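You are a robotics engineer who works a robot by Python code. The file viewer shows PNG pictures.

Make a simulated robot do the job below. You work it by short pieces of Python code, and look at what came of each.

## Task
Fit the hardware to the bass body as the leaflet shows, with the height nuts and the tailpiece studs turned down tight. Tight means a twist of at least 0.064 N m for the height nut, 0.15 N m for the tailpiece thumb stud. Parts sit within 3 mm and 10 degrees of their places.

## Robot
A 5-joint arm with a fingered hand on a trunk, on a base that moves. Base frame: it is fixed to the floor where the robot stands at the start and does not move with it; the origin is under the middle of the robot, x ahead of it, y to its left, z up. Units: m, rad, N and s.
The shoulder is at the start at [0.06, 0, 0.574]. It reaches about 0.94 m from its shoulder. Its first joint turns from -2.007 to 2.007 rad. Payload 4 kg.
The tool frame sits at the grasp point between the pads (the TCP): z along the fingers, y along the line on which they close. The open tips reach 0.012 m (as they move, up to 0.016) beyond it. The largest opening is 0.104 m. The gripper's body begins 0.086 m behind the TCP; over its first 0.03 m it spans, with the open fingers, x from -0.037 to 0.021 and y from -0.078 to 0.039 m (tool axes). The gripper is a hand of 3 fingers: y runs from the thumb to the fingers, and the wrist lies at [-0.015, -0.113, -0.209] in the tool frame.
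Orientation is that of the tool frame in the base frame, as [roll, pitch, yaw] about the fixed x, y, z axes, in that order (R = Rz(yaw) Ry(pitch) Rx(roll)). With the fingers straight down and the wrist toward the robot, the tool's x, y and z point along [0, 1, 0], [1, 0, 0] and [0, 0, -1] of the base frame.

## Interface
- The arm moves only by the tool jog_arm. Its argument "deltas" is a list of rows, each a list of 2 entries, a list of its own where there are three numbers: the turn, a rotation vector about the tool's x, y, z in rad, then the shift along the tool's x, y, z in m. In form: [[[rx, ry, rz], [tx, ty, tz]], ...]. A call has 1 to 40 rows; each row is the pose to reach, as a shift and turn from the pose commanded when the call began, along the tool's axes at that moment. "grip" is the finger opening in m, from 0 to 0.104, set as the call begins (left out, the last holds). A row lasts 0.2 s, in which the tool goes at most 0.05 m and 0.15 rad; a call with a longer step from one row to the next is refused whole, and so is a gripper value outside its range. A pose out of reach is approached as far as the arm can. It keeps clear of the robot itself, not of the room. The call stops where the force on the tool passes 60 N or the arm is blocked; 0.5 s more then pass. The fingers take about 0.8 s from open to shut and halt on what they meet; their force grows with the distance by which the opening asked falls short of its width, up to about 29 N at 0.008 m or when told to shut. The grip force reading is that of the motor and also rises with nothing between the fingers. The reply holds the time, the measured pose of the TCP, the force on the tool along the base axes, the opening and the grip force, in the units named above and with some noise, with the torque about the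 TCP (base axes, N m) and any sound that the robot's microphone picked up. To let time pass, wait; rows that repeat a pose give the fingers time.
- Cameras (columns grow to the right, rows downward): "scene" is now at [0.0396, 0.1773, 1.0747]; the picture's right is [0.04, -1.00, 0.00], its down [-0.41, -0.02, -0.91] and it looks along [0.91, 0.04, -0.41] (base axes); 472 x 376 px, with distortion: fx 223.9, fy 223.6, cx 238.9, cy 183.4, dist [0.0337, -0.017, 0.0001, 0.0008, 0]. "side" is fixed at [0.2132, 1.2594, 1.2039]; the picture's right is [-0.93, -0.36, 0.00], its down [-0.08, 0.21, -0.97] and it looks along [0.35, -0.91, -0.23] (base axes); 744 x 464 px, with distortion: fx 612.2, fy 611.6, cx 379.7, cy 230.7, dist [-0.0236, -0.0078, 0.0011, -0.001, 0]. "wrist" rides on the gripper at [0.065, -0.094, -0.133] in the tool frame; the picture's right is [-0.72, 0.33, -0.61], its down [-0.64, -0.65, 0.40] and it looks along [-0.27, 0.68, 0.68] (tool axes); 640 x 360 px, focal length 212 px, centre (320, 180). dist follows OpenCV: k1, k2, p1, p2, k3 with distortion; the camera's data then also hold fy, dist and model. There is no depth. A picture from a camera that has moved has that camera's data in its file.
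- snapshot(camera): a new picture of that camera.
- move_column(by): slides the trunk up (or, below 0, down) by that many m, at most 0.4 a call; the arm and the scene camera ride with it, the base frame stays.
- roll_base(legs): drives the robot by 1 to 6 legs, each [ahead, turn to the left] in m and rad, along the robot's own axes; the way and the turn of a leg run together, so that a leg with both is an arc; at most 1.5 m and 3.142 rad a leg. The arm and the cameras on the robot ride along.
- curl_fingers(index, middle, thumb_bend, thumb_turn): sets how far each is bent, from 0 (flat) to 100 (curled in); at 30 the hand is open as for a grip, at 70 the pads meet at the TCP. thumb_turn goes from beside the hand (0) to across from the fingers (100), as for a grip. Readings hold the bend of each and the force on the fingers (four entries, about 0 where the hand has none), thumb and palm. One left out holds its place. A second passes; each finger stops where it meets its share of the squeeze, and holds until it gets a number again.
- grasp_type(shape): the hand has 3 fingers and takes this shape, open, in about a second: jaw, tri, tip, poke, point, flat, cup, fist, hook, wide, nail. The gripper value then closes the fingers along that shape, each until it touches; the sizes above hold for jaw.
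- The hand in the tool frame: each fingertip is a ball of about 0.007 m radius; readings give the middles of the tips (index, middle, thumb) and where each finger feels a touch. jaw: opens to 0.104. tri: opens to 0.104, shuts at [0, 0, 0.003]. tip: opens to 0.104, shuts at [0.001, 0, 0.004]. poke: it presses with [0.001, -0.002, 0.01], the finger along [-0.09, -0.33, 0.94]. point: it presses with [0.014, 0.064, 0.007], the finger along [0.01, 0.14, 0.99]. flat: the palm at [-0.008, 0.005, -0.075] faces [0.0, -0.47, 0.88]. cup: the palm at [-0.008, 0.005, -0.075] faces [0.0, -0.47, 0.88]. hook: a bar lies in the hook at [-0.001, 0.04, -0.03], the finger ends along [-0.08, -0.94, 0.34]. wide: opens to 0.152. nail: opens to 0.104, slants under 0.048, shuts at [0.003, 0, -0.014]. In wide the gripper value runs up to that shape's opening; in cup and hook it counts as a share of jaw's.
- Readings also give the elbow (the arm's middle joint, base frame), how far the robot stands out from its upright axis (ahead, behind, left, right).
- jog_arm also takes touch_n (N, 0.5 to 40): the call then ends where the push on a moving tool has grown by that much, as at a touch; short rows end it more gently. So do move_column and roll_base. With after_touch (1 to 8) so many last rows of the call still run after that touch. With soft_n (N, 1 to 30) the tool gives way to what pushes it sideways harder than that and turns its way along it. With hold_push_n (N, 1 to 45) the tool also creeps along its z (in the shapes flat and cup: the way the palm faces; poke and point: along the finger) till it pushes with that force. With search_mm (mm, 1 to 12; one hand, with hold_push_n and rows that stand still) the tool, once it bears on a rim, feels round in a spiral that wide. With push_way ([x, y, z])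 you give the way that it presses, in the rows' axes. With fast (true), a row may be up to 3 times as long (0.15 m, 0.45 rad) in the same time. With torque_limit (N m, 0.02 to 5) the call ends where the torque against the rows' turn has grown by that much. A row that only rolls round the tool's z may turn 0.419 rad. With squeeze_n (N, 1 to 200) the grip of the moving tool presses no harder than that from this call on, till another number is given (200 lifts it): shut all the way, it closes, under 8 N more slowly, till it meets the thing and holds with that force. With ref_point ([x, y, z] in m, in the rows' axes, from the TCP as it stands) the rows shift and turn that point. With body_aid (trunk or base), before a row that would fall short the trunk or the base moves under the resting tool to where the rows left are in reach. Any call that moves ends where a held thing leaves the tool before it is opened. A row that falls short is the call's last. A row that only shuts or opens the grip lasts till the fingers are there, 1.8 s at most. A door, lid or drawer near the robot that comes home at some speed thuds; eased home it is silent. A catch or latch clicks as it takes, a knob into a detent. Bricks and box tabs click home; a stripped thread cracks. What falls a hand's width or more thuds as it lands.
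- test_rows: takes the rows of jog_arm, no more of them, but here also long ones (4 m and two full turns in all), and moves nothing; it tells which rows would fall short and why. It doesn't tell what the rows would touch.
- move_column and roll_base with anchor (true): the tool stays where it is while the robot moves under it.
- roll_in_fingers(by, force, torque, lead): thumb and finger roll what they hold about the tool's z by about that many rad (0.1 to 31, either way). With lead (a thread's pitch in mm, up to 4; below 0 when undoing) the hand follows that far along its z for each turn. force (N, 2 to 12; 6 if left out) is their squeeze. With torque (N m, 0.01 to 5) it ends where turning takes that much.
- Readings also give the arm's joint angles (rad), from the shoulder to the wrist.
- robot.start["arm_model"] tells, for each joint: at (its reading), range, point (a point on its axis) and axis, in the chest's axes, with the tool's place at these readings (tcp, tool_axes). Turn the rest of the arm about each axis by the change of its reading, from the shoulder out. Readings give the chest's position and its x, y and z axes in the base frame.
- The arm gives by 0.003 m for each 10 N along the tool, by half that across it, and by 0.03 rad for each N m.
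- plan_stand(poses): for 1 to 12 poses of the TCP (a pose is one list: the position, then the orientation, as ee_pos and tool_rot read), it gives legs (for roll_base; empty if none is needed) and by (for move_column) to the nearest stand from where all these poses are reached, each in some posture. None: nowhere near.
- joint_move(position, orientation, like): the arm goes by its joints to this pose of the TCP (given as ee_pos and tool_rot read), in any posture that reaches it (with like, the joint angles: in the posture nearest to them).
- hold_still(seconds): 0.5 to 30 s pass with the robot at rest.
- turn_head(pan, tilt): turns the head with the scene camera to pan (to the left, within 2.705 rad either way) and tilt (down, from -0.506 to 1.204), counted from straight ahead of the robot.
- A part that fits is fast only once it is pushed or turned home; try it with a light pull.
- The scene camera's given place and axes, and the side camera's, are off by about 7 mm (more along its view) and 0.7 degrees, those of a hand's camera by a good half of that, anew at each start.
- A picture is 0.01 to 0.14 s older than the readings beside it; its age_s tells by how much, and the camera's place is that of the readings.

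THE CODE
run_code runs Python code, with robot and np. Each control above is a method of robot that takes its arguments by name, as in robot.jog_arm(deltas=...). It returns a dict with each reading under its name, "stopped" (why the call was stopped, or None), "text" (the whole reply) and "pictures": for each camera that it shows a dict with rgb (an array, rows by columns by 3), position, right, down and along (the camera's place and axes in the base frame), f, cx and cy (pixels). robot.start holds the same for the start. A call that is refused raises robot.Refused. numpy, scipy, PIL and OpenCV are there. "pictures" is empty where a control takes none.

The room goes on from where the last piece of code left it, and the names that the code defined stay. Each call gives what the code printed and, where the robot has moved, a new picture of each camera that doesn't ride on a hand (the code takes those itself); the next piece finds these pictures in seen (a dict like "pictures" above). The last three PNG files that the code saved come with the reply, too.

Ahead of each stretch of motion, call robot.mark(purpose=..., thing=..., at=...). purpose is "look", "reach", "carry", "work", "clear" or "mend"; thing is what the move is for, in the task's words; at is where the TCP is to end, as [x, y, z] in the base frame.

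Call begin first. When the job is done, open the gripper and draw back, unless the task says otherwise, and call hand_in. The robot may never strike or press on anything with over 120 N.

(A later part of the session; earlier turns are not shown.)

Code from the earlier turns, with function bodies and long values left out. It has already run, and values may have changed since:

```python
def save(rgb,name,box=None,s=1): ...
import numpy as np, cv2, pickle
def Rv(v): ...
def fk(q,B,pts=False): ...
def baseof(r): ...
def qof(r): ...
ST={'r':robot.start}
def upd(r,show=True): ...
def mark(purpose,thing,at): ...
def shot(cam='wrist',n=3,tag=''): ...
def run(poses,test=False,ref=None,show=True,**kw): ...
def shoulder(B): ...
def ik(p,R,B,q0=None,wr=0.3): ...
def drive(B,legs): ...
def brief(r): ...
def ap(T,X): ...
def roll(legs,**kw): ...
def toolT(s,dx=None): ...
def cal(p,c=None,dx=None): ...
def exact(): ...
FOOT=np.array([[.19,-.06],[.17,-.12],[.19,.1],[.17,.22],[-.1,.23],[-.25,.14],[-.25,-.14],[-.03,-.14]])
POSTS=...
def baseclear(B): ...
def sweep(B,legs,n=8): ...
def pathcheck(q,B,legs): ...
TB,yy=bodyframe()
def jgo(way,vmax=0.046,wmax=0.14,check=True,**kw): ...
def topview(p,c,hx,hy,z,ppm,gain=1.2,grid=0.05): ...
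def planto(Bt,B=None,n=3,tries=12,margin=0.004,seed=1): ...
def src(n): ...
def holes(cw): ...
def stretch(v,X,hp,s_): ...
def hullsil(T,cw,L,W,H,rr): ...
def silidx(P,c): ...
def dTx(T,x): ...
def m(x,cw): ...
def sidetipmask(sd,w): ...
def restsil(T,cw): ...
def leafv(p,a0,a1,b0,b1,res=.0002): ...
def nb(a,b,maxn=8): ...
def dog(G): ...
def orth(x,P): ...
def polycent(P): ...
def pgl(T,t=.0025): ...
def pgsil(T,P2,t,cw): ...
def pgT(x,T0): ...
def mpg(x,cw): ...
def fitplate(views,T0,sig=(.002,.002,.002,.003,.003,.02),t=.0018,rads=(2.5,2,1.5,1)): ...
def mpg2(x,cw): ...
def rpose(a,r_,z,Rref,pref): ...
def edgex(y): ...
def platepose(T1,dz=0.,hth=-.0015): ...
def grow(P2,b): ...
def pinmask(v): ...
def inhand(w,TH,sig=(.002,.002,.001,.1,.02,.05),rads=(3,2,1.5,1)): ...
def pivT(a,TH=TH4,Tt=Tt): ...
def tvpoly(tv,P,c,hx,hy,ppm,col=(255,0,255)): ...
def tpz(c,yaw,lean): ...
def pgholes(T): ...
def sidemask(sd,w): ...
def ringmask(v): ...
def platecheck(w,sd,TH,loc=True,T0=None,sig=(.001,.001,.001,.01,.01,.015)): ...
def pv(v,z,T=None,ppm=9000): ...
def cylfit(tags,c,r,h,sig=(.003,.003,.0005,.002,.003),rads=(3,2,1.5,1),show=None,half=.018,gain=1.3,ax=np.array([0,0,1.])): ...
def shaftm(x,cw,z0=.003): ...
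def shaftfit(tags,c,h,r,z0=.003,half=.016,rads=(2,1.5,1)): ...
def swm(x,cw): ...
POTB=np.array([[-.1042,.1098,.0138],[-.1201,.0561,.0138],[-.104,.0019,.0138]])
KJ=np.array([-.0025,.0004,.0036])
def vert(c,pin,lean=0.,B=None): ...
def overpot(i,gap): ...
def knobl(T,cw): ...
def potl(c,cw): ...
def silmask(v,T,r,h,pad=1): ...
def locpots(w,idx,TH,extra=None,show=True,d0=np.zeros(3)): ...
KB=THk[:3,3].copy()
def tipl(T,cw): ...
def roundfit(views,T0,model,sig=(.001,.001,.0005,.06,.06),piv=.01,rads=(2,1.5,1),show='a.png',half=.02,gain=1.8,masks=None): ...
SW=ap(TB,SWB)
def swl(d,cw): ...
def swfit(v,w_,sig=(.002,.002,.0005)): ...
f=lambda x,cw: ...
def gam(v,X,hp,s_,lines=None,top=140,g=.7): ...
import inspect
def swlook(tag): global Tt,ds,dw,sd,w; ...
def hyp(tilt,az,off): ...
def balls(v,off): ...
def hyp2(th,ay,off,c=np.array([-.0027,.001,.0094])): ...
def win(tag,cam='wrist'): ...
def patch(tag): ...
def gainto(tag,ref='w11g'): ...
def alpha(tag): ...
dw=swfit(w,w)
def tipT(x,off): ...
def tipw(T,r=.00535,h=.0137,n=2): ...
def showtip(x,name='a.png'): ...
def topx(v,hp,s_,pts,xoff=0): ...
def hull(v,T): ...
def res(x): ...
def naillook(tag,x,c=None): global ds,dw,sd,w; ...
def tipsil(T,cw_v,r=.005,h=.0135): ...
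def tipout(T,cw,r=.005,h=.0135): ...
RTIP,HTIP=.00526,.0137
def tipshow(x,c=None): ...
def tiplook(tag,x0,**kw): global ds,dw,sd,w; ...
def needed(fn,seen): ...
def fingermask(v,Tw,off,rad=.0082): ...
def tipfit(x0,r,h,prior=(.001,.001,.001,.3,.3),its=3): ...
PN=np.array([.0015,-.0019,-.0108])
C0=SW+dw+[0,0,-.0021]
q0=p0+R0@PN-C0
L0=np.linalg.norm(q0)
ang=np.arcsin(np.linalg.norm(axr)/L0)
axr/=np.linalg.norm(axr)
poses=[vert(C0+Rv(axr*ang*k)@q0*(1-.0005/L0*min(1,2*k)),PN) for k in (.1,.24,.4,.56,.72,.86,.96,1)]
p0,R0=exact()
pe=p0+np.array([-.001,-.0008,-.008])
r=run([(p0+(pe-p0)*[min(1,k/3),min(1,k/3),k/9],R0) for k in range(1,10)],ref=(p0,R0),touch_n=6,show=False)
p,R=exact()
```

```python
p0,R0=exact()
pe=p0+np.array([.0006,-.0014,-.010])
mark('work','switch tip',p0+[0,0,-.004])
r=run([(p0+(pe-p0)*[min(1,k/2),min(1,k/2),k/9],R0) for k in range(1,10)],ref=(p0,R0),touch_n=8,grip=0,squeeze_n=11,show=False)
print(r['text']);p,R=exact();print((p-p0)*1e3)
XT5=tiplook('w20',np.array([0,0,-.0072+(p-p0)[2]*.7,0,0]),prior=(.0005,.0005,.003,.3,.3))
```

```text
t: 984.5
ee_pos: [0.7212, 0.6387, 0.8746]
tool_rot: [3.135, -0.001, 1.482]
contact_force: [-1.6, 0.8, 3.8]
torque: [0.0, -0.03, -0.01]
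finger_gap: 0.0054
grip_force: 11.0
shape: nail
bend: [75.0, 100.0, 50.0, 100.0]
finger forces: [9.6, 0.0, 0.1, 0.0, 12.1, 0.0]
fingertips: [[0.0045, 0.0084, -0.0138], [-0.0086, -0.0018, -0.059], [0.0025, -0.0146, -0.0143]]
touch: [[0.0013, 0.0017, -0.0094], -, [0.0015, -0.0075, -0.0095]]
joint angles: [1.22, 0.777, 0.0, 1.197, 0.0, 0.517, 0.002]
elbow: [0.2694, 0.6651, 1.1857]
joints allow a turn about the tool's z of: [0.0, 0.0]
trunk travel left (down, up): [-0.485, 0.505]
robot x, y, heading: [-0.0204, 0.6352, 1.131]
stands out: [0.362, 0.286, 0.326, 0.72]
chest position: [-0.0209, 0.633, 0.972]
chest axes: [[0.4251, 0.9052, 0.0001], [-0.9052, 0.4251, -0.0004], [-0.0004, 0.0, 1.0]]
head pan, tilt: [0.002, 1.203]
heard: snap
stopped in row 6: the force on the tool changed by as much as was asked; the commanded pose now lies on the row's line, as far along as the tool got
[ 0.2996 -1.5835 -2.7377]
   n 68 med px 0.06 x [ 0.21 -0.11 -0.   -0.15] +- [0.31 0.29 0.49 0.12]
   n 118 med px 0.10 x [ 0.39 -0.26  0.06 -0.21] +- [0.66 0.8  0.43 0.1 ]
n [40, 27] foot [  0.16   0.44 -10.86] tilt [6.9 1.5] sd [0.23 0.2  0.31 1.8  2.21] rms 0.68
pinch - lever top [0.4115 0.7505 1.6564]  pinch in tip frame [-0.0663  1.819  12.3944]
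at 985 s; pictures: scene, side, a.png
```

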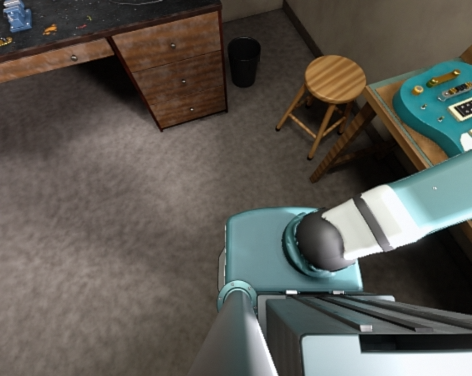

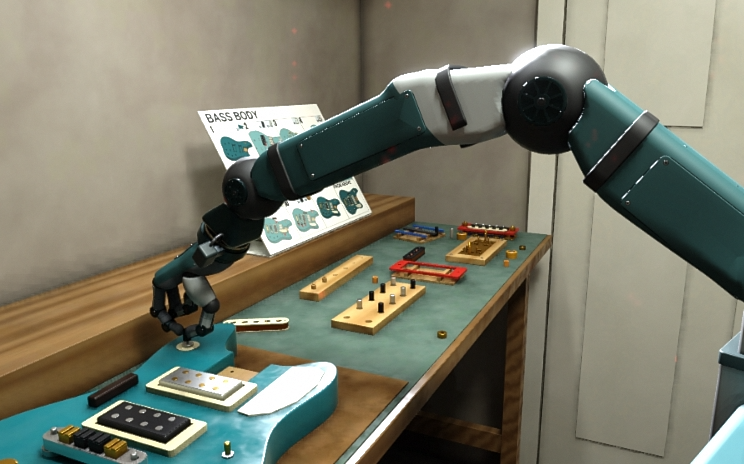

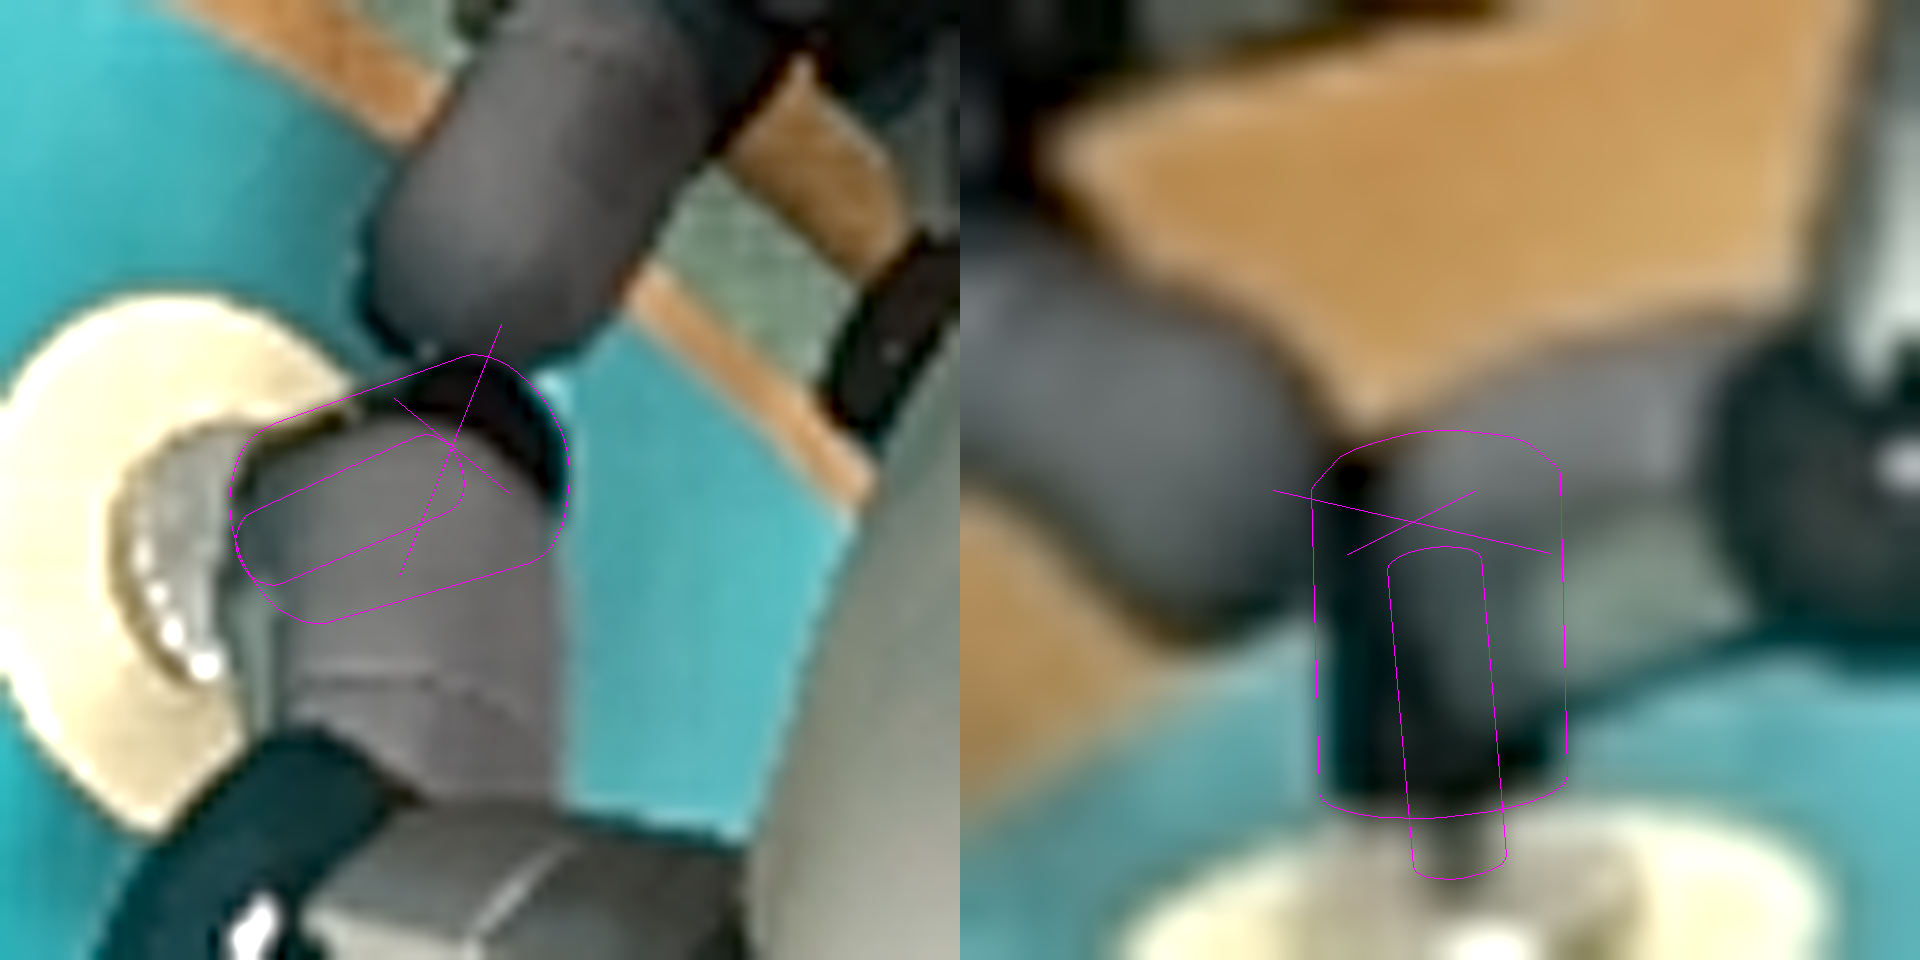

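```python
p0,R0=exact()
mark('work','switch tip',p0+[0,0,.002])
r=run([(p0+np.array([0,0,k]),R0) for k in (.002,.004,.0055,.0055,.0055)],ref=(p0,R0),show=False)
print(r['text']);p,R=exact();print((p-p0)*1e3)
XT6=tiplook('w21',np.array([0,0,-.0105,0,0]),prior=(.0005,.0005,.003,.3,.3))
```

```text
t: 986.0
ee_pos: [0.7223, 0.6379, 0.8775]
tool_rot: [3.138, -0.001, 1.481]
contact_force: [-1.3, 2.1, -3.9]
mean force: [-1.91, 1.48, -3.65]
torque: [-0.01, -0.02, 0.02]
finger_gap: 0.004
grip_force: 11.0
shape: nail
bend: [75.0, 100.0, 50.0, 100.0]
finger forces: [8.2, 0.1, 0.0, 0.0, 9.7, 0.0]
fingertips: [[0.0031, 0.0065, -0.0138], [-0.0088, -0.0022, -0.059], [0.0038, -0.0142, -0.0138]]
touch: [[0.001, 0.0017, -0.0085], -, [0.0006, -0.0089, -0.0078]]
joint angles: [1.22, 0.771, 0.0, 1.194, 0.0, 0.524, 0.002]
elbow: [0.2672, 0.6642, 1.1883]
joints allow a turn about the tool's z of: [0.0, 0.0]
trunk travel left (down, up): [-0.485, 0.505]
robot x, y, heading: [-0.0204, 0.6352, 1.131]
stands out: [0.362, 0.286, 0.326, 0.721]
chest position: [-0.0203, 0.6331, 0.972]
chest axes: [[0.4251, 0.9051, -0.0002], [-0.9051, 0.4251, 0.0002], [0.0003, 0.0001, 1.0]]
head pan, tilt: [0.002, 1.203]
[0.7574 0.0084 3.3939]
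   n 69 med px 0.08 x [ 0.57  0.31 -0.01 -0.18] +- [0.3  0.28 0.49 0.11]
   n 118 med px 0.10 x [ 0.44 -0.28  0.06 -0.2 ] +- [0.66 0.8  0.43 0.1 ]
n [28, 29] foot [  0.47  -0.09 -10.5 ] tilt [4.2 0.9] sd [0.23 0.18 0.35 2.03 2.53] rms 0.57
pinch - lever top [0.8184 0.3354 5.0558]  pinch in tip frame [ 0.1085  1.5684 15.4909]
at 986 s; pictures: scene, side, a.png
```

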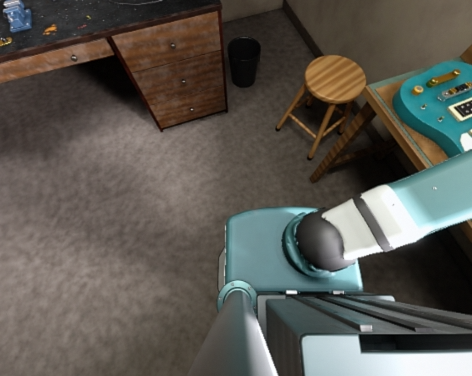

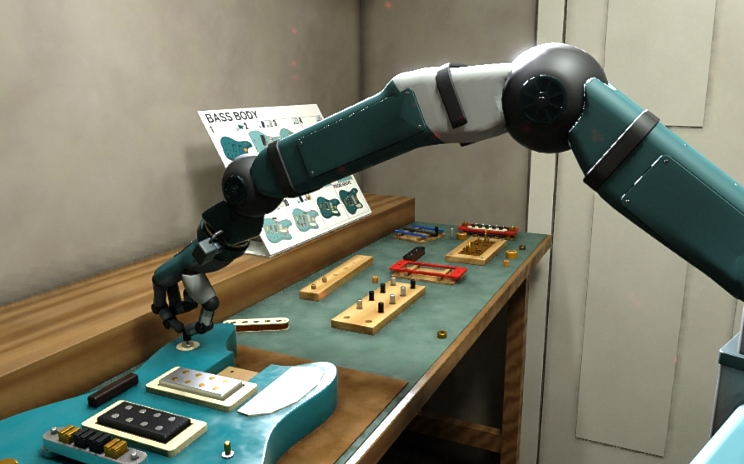

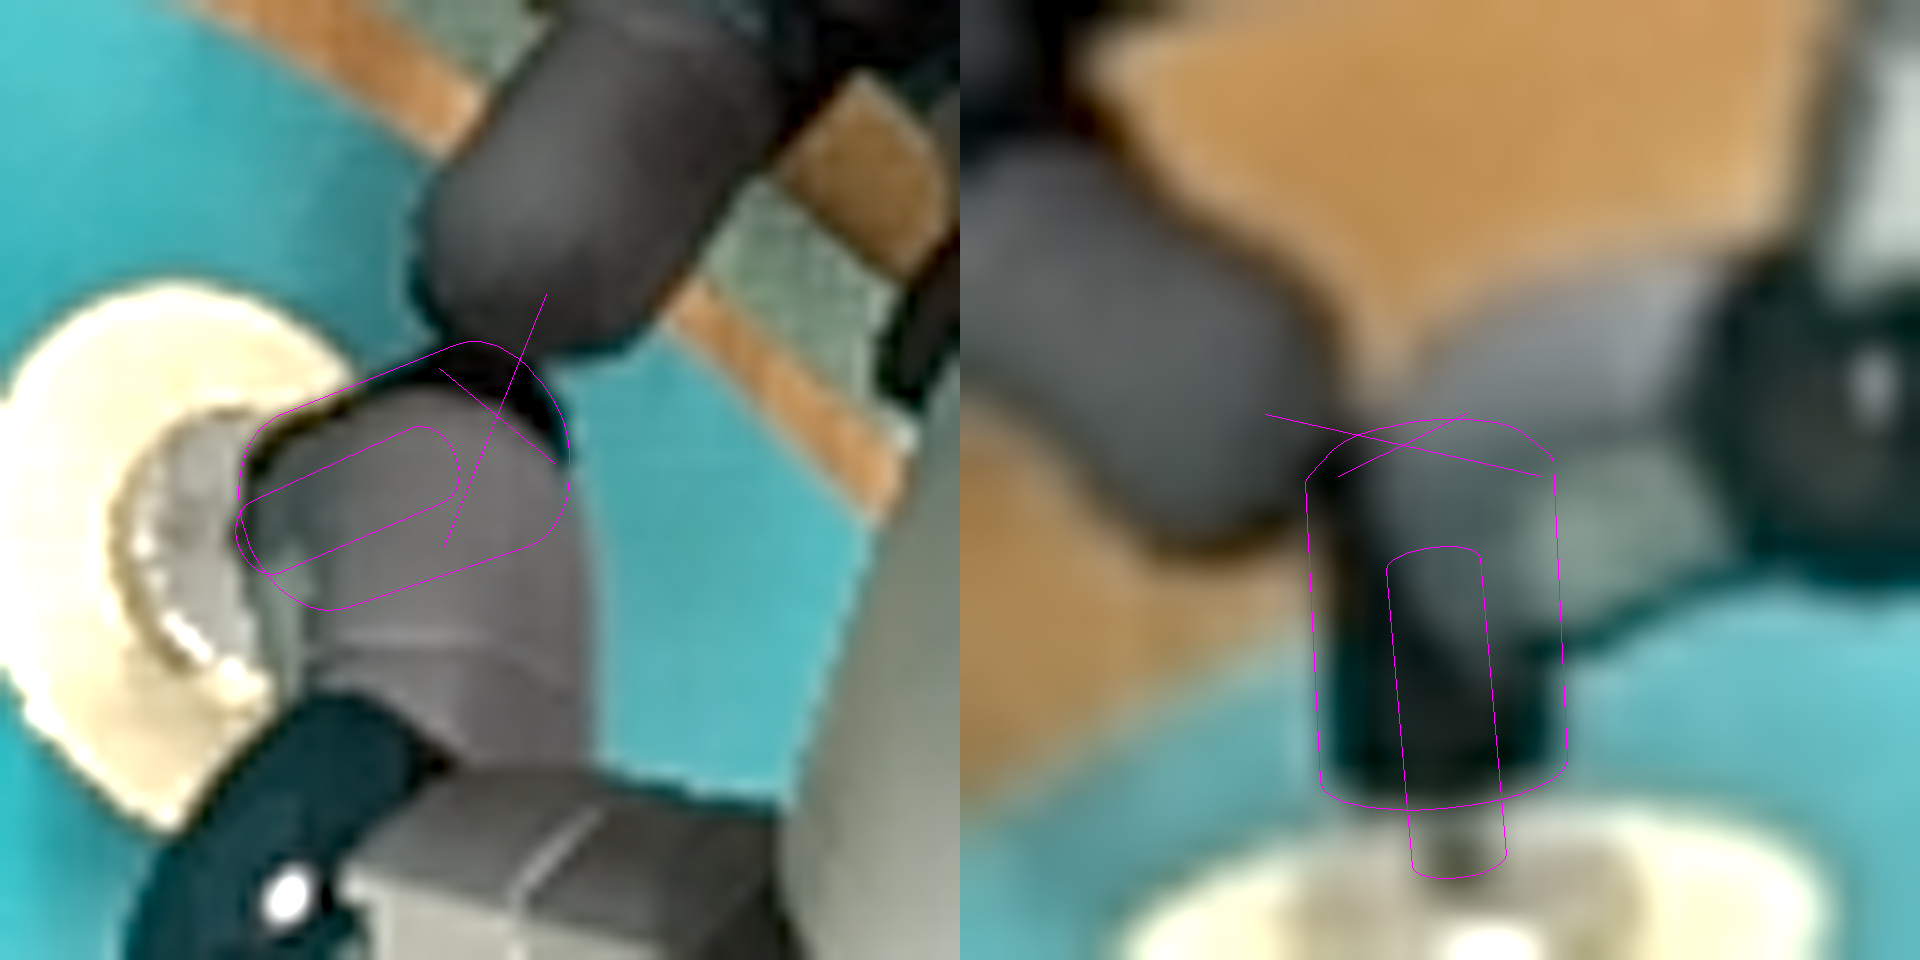

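```python
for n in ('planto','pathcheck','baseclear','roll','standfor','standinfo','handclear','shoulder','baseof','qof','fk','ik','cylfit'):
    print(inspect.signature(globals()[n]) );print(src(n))
B=baseof(ST['r']);print(B,qof(ST['r']))
print([ap(TB,POTB[i]) for i in range(3)],KJ,KB)
```

```text
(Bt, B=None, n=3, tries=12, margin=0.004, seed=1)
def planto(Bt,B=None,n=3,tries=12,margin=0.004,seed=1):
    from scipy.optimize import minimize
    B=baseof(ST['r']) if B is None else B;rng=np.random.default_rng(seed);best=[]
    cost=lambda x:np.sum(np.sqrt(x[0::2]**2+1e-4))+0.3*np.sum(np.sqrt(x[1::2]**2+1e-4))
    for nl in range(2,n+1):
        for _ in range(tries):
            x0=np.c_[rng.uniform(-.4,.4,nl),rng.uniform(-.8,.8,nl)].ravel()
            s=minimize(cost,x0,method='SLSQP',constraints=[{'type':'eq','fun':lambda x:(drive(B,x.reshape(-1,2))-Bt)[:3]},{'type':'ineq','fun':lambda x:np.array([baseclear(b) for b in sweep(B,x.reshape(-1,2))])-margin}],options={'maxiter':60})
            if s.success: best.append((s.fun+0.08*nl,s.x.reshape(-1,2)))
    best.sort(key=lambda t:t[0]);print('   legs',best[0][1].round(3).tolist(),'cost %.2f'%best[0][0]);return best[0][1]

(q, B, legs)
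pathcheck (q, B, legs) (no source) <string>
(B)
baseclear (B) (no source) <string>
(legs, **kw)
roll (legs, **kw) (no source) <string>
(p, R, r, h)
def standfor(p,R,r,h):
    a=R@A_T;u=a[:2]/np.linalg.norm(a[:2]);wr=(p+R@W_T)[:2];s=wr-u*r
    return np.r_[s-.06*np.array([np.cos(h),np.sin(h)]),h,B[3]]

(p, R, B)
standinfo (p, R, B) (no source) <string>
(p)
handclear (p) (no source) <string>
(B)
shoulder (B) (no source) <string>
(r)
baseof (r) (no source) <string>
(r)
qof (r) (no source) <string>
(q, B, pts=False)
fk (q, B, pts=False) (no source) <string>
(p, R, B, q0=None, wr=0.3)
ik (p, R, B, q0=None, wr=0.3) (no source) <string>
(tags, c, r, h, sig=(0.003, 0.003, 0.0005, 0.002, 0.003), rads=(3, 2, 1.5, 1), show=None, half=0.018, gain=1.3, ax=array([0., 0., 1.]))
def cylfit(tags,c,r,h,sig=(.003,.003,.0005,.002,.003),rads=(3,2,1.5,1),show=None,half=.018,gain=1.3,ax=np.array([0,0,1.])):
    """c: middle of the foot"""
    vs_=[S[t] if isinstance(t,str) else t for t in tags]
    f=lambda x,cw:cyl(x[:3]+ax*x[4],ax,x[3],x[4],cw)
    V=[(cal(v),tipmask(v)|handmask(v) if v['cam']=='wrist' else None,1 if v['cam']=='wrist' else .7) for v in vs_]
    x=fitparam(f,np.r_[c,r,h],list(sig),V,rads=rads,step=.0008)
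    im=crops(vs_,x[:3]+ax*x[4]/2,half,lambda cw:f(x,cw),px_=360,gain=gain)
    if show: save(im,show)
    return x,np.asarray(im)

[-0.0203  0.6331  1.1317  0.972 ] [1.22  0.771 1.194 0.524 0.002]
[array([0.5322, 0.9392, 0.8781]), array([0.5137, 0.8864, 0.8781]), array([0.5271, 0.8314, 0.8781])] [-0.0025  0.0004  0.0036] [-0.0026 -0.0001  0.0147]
at 986 s; pictures: none, as the robot has not moved
```

```python
K2=np.array([.405,-.087,.8203]);K3=np.array([.55,-.215,.8203])
cands=[]
for h_ in np.arange(.5,1.25,.05):
    for sx in np.arange(.0,.26,.01):
        for sy in np.arange(.25,.46,.01):
            s_=np.array([sx,sy]);Bt=np.r_[s_-.06*np.array([np.cos(h_),np.sin(h_)]),h_,B[3]]
            P=[K2,K3,ap(TB,POTB[1]),ap(TB,POTB[2])]
            rr=[np.linalg.norm(p_[:2]-s_) for p_ in P];q1=[h_-np.arctan2(*(p_[:2]-s_)[::-1]) for p_ in P]
            if max(rr)>.75 or min(rr)<.48 or max(q1)>1.86: continue
            cl=baseclear(Bt)
            if cl<.03: continue
            d_=Bt[:2]-B[:2];am=(h_+B[2])/2;lat=d_@[-np.sin(am),np.cos(am)]
            cands.append((abs(lat)*3+np.linalg.norm(d_)+.3*abs(h_-B[2]),Bt,np.round(rr,3),np.round(q1,2),round(cl,3),round(lat,3)))
cands.sort(key=lambda c_:c_[0])
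for c_ in cands[:8]: print(c_)
print(len(cands))
print(FOOT,POSTS)
```

```text
(np.float64(0.9781565424870231), array([-0.0024,  0.2695,  1.    ,  0.972 ]), array([0.553, 0.746, 0.745, 0.713]), array([1.83, 1.8 , 0.14, 0.2 ]), np.float64(0.129), np.float64(-0.192))
(np.float64(0.9805579594005709), array([0.0076, 0.2795, 1.    , 0.972 ]), array([0.554, 0.746, 0.731, 0.699]), array([1.85, 1.82, 0.13, 0.2 ]), np.float64(0.141), np.float64(-0.195))
(np.float64(1.0050406194418977), array([0.0076, 0.2695, 1.    , 0.972 ]), array([0.547, 0.739, 0.738, 0.706]), array([1.84, 1.81, 0.13, 0.19]), np.float64(0.139), np.float64(-0.2))
(np.float64(1.0054168659136191), array([-0.0049,  0.2712,  0.95  ,  0.972 ]), array([0.553, 0.746, 0.745, 0.713]), array([1.78, 1.75, 0.09, 0.15]), np.float64(0.127), np.float64(-0.196))
(np.float64(1.006725309419858), array([0.0051, 0.2812, 0.95  , 0.972 ]), array([0.554, 0.746, 0.731, 0.699]), array([1.8 , 1.77, 0.08, 0.15]), np.float64(0.139), np.float64(-0.2))
(np.float64(1.00835803331949), array([0.0151, 0.2912, 0.95  , 0.972 ]), array([0.555, 0.747, 0.717, 0.685]), array([1.83, 1.79, 0.08, 0.15]), np.float64(0.151), np.float64(-0.203))
(np.float64(1.0103414299507338), array([0.0251, 0.3012, 0.95  , 0.972 ]), array([0.557, 0.748, 0.703, 0.671]), array([1.85, 1.81, 0.08, 0.15]), np.float64(0.15), np.float64(-0.207))
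(np.float64(1.0295248839053806), array([0.0076, 0.2595, 1.    , 0.972 ]), array([0.539, 0.732, 0.746, 0.714]), array([1.83, 1.8 , 0.12, 0.18]), np.float64(0.137), np.float64(-0.205))
1044
[[ 0.19 -0.06]
 [ 0.17 -0.12]
 [ 0.19  0.1 ]
 [ 0.17  0.22]
 [-0.1   0.23]
 [-0.25  0.14]
 [-0.25 -0.14]
 [-0.03 -0.14]] [[ 0.51   1.01   0.04 ]
 [ 0.62   1.     0.03 ]
 [ 0.4   -0.32   0.04 ]
 [ 0.52  -0.33   0.03 ]
 [ 0.57   1.174  0.02 ]
 [ 0.48   1.48   0.02 ]
 [ 0.52   1.33   0.02 ]
 [-0.52   0.16   0.04 ]]
at 986 s; pictures: none, as the robot has not moved
```

```python
Bt=np.array([.035,.295,.88,B[3]])
legs=planto(Bt,B,n=3,margin=.03)
print(drive(B,legs),min(baseclear(b_) for b_ in sweep(B,legs)))
for P_,pin in ((K2+[0,0,.0106],KJ),(K3+[0,0,.0106],KJ),(ap(TB,POTB[1]),KB),(ap(TB,POTB[2]),KB)):
    pp,RR=vert(P_,pin,0.,Bt);print(ik(pp,RR,Bt))
pp,RR=vert(K2+[0,0,.13],KJ,0.,Bt);qh=ik(pp,RR,Bt)[0];print(qh,fk(qh,B)[0])
print(pathcheck(qh,B,legs))
for b_ in sweep(B,legs)[::3]: print(np.round(b_[:3],3),np.round(fk(qh,b_)[0],3))
```

```text
legs [[-0.005, 0.607], [-0.337, -0.0], [-0.002, -0.859]] cost 1.04
[0.035 0.295 0.88  0.972] 0.13071521480810544
(array([ 1.8149,  0.3666,  2.0165,  0.1126, -0.    ]), np.float64(1.5258814978739417e-06), np.float64(1.6044938939536003e-05))
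(array([ 1.7594,  0.8655,  1.1529,  0.4773, -0.    ]), np.float64(2.3300204925565323e-07), np.float64(3.2706855553135548e-06))
(array([0.0064, 0.6985, 1.2787, 0.5186, 0.    ]), np.float64(1.4082693822503243e-05), np.float64(0.00018961765329195452))
(array([0.0746, 0.599 , 1.4476, 0.4492, 0.0001]), np.float64(1.4868812071430805e-05), np.float64(0.0001911982990939462))
[ 1.8149  0.1812  1.8858  0.4287 -0.    ] [0.4344 0.3575 0.9539]
(np.float64(0.14486496759820505), array([[ 0.4502,  0.3852,  0.9539],
       [ 0.4641,  0.4137,  0.9539],
       [ 0.4764,  0.4431,  0.9539],
       [ 0.4868,  0.4732,  0.9539],
       [ 0.4954,  0.5038,  0.9539],
       [ 0.5021,  0.5349,  0.9539],
       [ 0.5069,  0.5664,  0.9539],
       [ 0.5098,  0.5981,  0.9539],
       [ 0.5108,  0.6299,  0.9539],
       [ 0.5098,  0.6617,  0.9539],
       [ 0.5154,  0.6285,  0.9539],
       [ 0.5211,  0.5953,  0.9539],
       [ 0.5267,  0.5621,  0.9539],
       [ 0.5323,  0.5289,  0.9539],
       [ 0.538 ,  0.4957,  0.9539],
       [ 0.5436,  0.4625,  0.9539],
       [ 0.5492,  0.4293,  0.9539],
       [ 0.5549,  0.3961,  0.9539],
       [ 0.5605,  0.3629,  0.9539],
       [ 0.5662,  0.3297,  0.9539],
       [ 0.5671,  0.2839,  0.9539],
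       [ 0.564 ,  0.2382,  0.9539],
       [ 0.5571,  0.1929,  0.9539],
       [ 0.5463,  0.1483,  0.9539],
       [ 0.5317,  0.1049,  0.9539],
       [ 0.5135,  0.0629,  0.9539],
       [ 0.4917,  0.0225,  0.9539],
       [ 0.4665, -0.0158,  0.9539],
       [ 0.4381, -0.0518,  0.9539],
       [ 0.4068, -0.0852,  0.9539]]))
[-0.021  0.633  1.208] [0.454 0.392 0.954]
[-0.021  0.631  1.435] [0.495 0.504 0.954]
[-0.021  0.629  1.663] [0.511 0.622 0.954]
[-0.007  0.546  1.739] [0.524 0.579 0.954]
[0.014 0.421 1.739] [0.545 0.454 0.954]
[0.035 0.297 1.739] [0.566 0.33  0.954]
[0.035 0.296 1.417] [0.549 0.159 0.954]
[0.035 0.295 1.095] [0.479 0.003 0.954]
at 986 s; pictures: none, as the robot has not moved
```

```python
p0,R0=exact()
mark('clear','switch tip',p0+[0,0,.03])
r=run([(p0+[0,0,z_],R0) for z_ in (0,.004,.016,.032)],ref=(p0,R0),grip=.026,squeeze_n=10,show=False)
brief(r)
w=shot('wrist',6,'w22');sd=shot('side',6,'w22d');dw=swfit(w,w);ds=swfit(sd,w)
XT7=tipfit(np.array([0,0,-.0105,0,0]),RTIP,HTIP,prior=(.001,.001,.003,.3,.3));tipshow(XT7,SW-[0,0,.005])
```

```text
t 988.5 F [0.2, 0.4, -0.1] T [0.0, 0.0, -0.01] gap 0.0259 gf 0.1 ff [0.0, 0.0, 0.0, 0.0, 0.1] q [1.22  0.744 1.148 0.599 0.003] B [-0.0204  0.633   1.1317  0.972 ]
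   n 114 med px 0.07 x [-0.52  0.16 -0.04 -0.27] +- [0.24 0.21 0.49 0.06]
   n 119 med px 0.12 x [ 0.4  -0.23  0.06 -0.16] +- [0.66 0.8  0.43 0.1 ]
n [75, 50] foot [  0.24  -0.14 -10.05] tilt [ 0.2 -0.4] sd [0.14 0.13 0.19 0.88 0.89] rms 0.42
pinch - lever top [ 1.7671  0.6372 37.4512]  pinch in tip frame [ 1.8518  0.9724 47.4909]
at 988 s; pictures: scene, side, a.png
```

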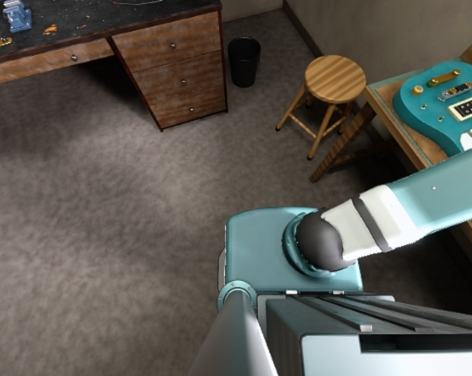

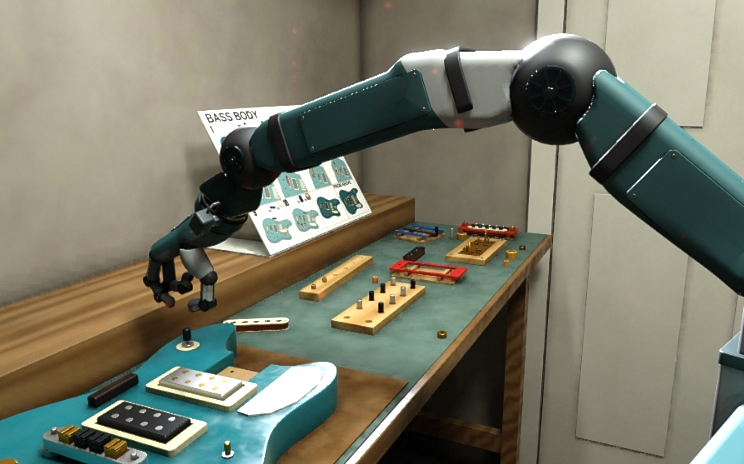

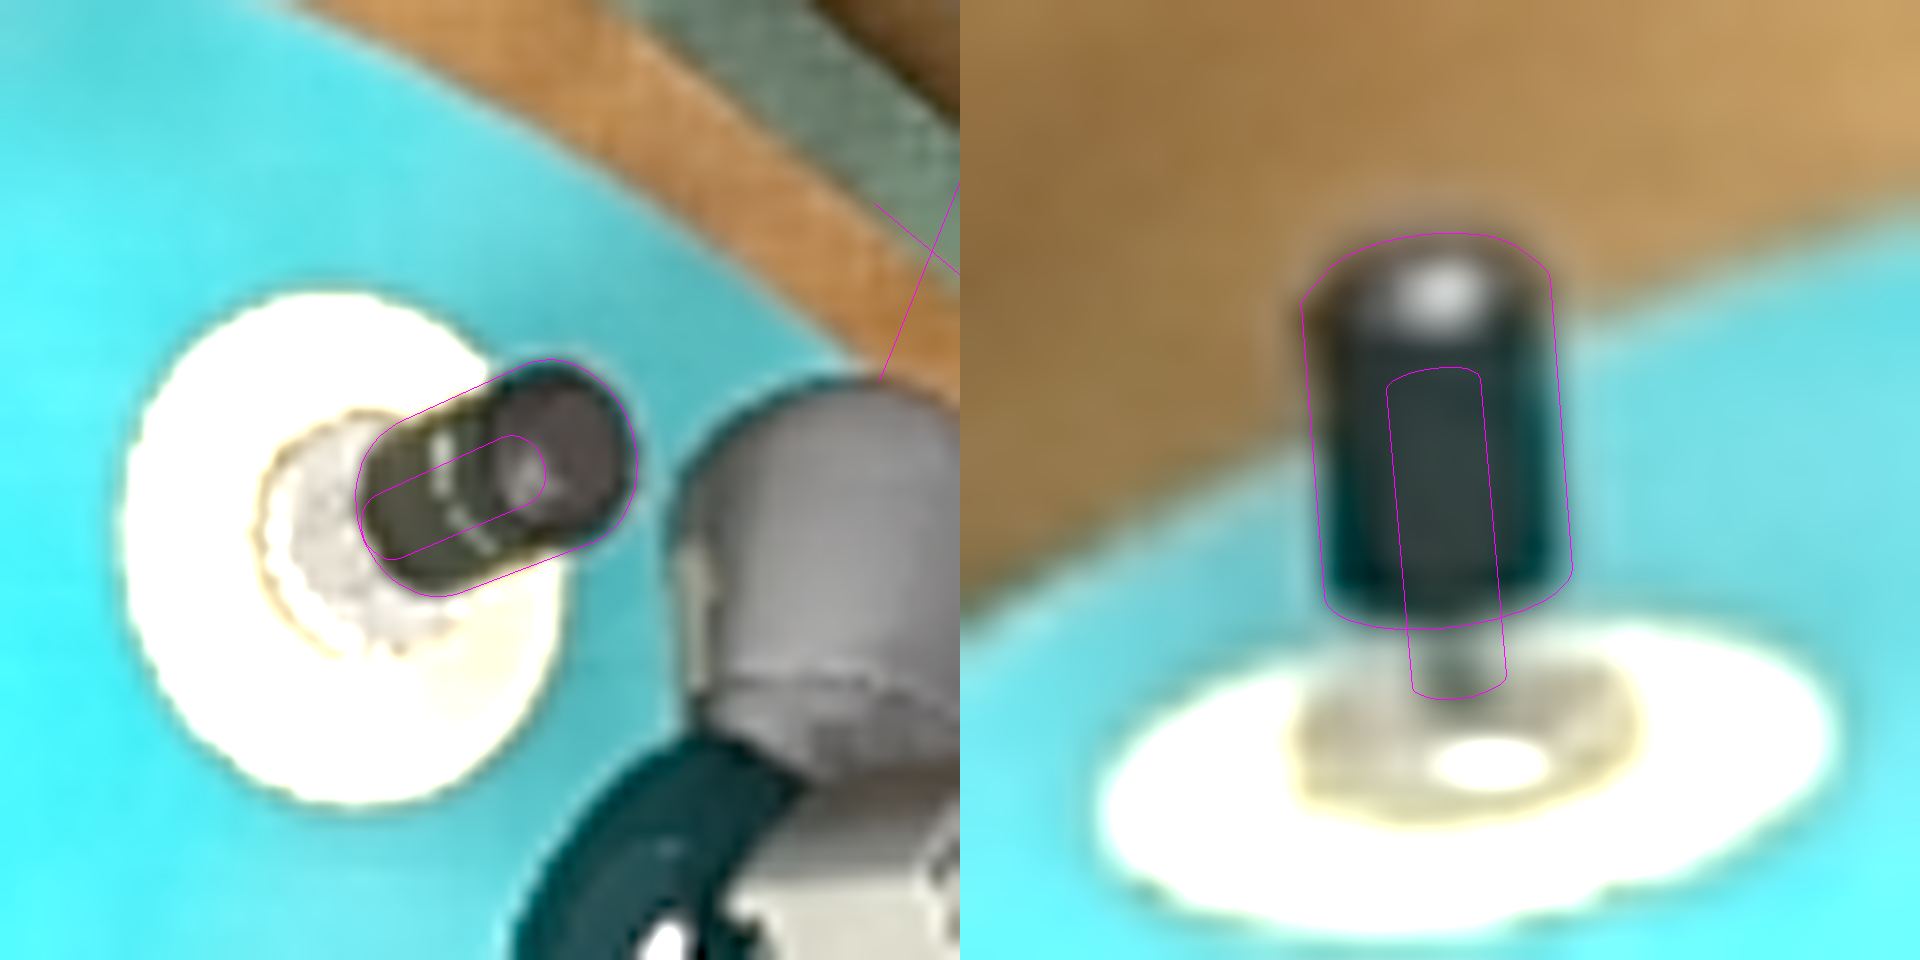

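```python
B=baseof(ST['r'])
pp,RR=vert(K2+[0,0,.105],KJ,0.,Bt);qh=ik(pp,RR,Bt)[0]
ph,Rh=fk(qh,B)[:2];print(ph)
legs=np.array([[0,.607],[-.341,0],[0,-.859]]);print(drive(B,legs))
mark('reach','knob',pp)
r=jgo([(ph,Rh)])
r=roll(legs.tolist())
print(ST['r']['text'])
```

```text
[0.4343 0.3574 0.9289]
[0.0366 0.2968 0.8797 0.972 ]
   path clear 0.167 min z 0.911
t 991.3 F [0.1, -0.5, 0.8] T [-0.01, 0.0, 0.01] gap 0.0259 gf 0.2 ff [0.0, 0.0, 0.0, 0.0, 0.0] q [ 1.815  0.202  1.927  0.358 -0.005] B [-0.0206  0.6329  1.1317  0.9721]
   at [0.4331 0.3576 0.9316] err mm [-1.2645  0.2242  2.664 ] deg [-0.4025 -0.2054  0.2185]
t 997.4 F [-0.1, 0.4, -0.8] T [0.0, 0.01, -0.01] gap 0.0259 gf 0.0 ff [0.1, 0.0, 0.0, 0.0, 0.0] q [1.817 0.204 1.929 0.358 0.002] B [0.0355 0.304  0.8907 0.9732]
   base err mm [-0.8879  7.3044] deg 0.6281438689467022 tcp [ 0.4108 -0.0718  0.9311]
t: 997.4
ee_pos: [0.4113, -0.0727, 0.9307]
tool_rot: [3.137, -0.001, 0.644]
contact_force: [-0.1, 0.4, -0.8]
torque: [0.0, 0.01, -0.01]
finger_gap: 0.0259
grip_force: 0.0
shape: nail
bend: [71.0, 93.0, 50.0, 100.0]
finger forces: [0.1, 0.0, 0.0, 0.0, 0.0, 0.0]
fingertips: [[0.0021, 0.0204, -0.0142], [-0.0091, -0.0048, -0.0463], [0.0023, -0.0208, -0.0148]]
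joint angles: [1.817, 0.204, 0.0, 1.929, 0.0, 0.358, 0.002]
elbow: [0.1371, 0.2662, 1.2969]
trunk travel left (down, up): [-0.485, 0.505]
robot x, y, heading: [0.0391, 0.3057, 0.893]
stands out: [0.286, 0.286, 0.326, 0.59]
chest position: [0.0355, 0.304, 0.9732]
chest axes: [[0.6289, 0.7775, -0.0001], [-0.7775, 0.6289, 0.0], [0.0001, 0.0, 1.0]]
head pan, tilt: [0.002, 1.203]
at 997 s; pictures: scene, side
```

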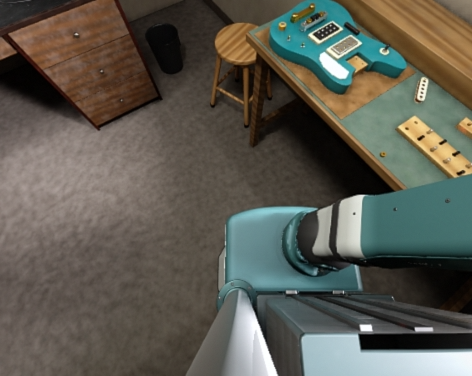

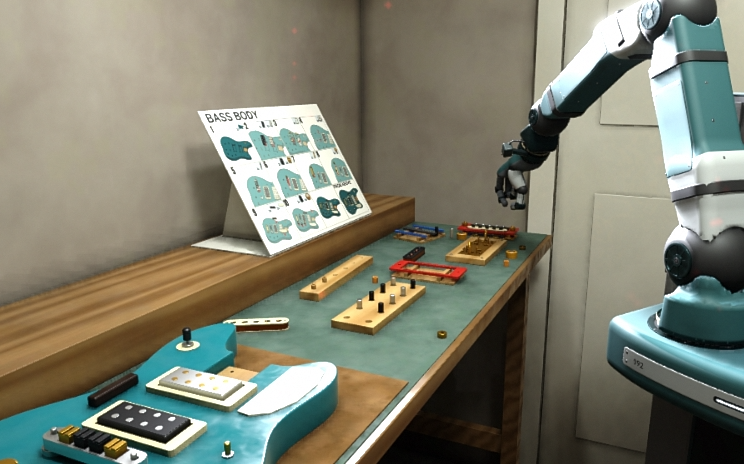

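```python
s2=shoulder(baseof(ST['r']));print(s2)
w=shot('wrist',4,'x1');sd=shot('side',4,'x1d')
save(w['rgb'],'b.png',s=2)
x,im=cylfit([w,sd],K2,.012,.0148,sig=(.01,.01,.0005,.001,.002),rads=(6,4,3,2,1.5,1),show='a.png',half=.03)
print(x)
```

```text
[0.0732 0.3506]
   n 221 med px 0.11 x [405.05 -88.76 820.61  12.03  14.1 ] +- [0.08 0.19 0.28 0.09 0.4 ]
[ 0.4051 -0.0888  0.8206  0.012   0.0141]
at 997 s; pictures: b.png, a.png
```

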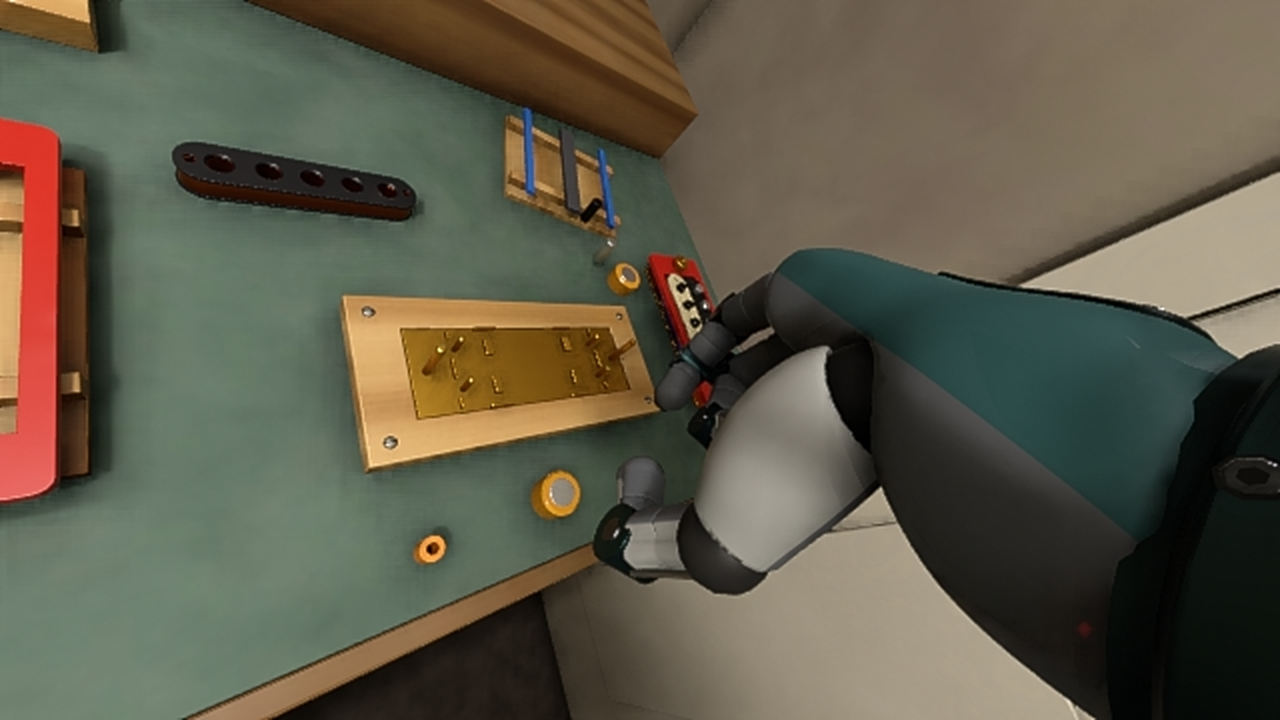

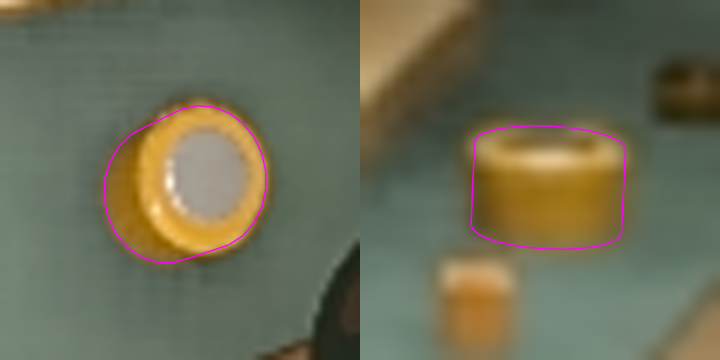

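```python
K2=np.r_[x[:2],.8203]
x3,im=cylfit([w,sd],K3,.012,.0148,sig=(.012,.012,.0005,.001,.002),rads=(6,4,3,2,1.5,1),show='a.png',half=.04);print(x3)
tv=topview(cal(w),np.array([.5,-.16]),.14,.14,.826,3500,grid=.02)
save(np.asarray(tv),'b.png')
```

```text
n 229 med px 0.11 x [ 550.19 -218.66  819.77   11.84   14.99] +- [0.22 0.4  0.32 0.13 0.34]
[ 0.5502 -0.2187  0.8198  0.0118  0.015 ]
at 997 s; pictures: a.png, b.png
```

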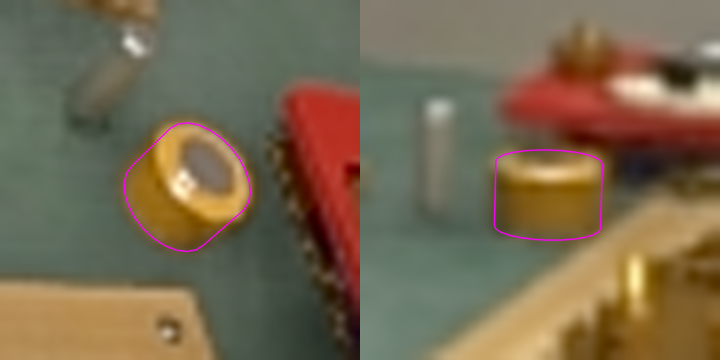

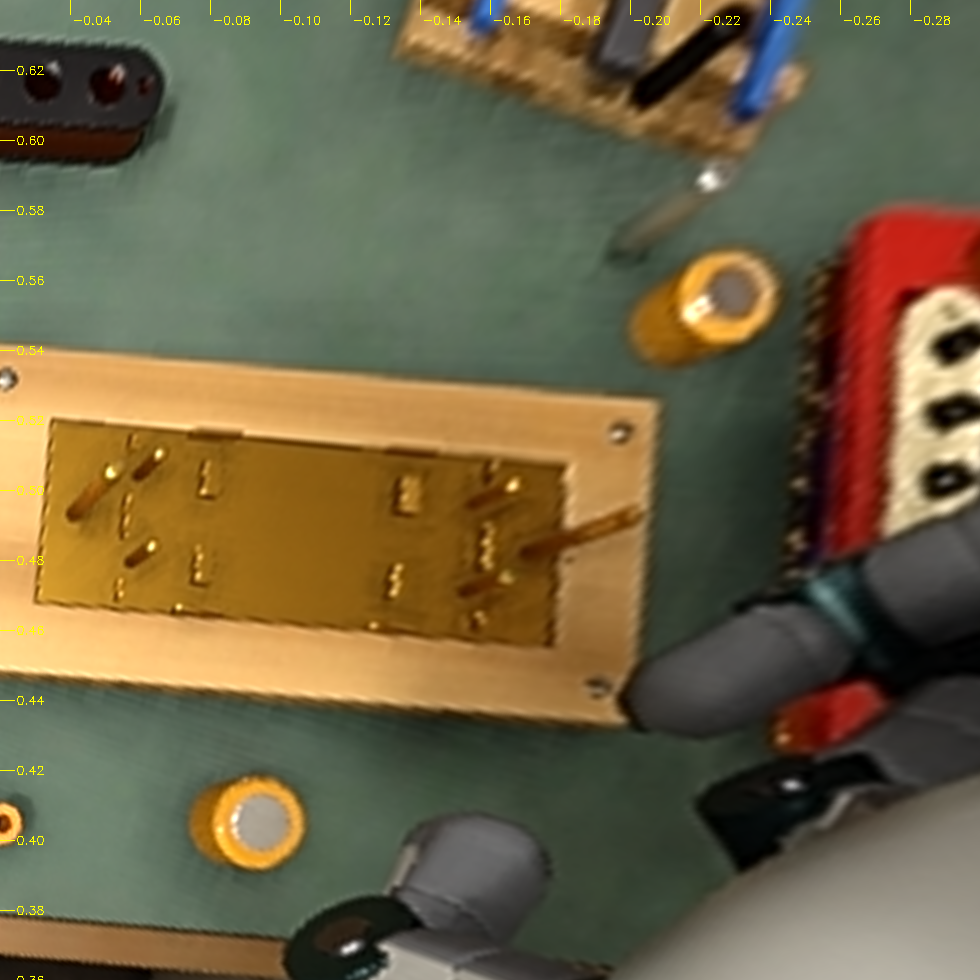

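```python
pg,Rg=vert(K2+[0,0,.0106],KJ)
mark('reach','knob',pg)
r=upd(robot.grasp_type(shape='jaw'),show=False)
r=jgo([vert(K2+[0,0,.04],KJ)],vmax=.03,grip=.031)
w=shot('wrist',4,'x2');sd=shot('side',4,'x2d')
x,im=cylfit([w,sd],K2,.012,.0145,sig=(.003,.003,.0004,.0003,.0005),show='a.png',half=.045)
print(x,ST['r']['fingertips'],ST['r']['finger_gap'])
print('knob in tool',ap(np.linalg.inv(toolT(w)),x[:3])*1e3)
```

```text
path clear 0.228 min z 0.864
t 1000.1 F [0.0, 0.2, -0.4] T [0.01, -0.03, -0.02] gap 0.0337 gf 5.2 ff [0.0, 0.0, 0.1, 0.0, 0.0] q [1.838 0.33  1.967 0.195 0.003] B [0.0355 0.3039 0.8909 0.9732]
   at [ 0.408  -0.0859  0.8645] err mm [1.1833 1.0342 0.5957] deg [-0.0217 -0.1249 -0.1183]
   n 176 med px 0.13 x [405.76 -89.07 820.42  12.17  14.22] +- [0.11 0.21 0.26 0.12 0.3 ]
[ 0.4058 -0.0891  0.8204  0.0122  0.0142] [[0.0066, 0.0222, 0.0039], [-0.0108, 0.0237, 0.0046], [0.0, -0.0246, 0.003]] 0.0337
knob in tool [-3.7343  1.1473 44.0673]
at 1000 s; pictures: scene, side, a.png
```

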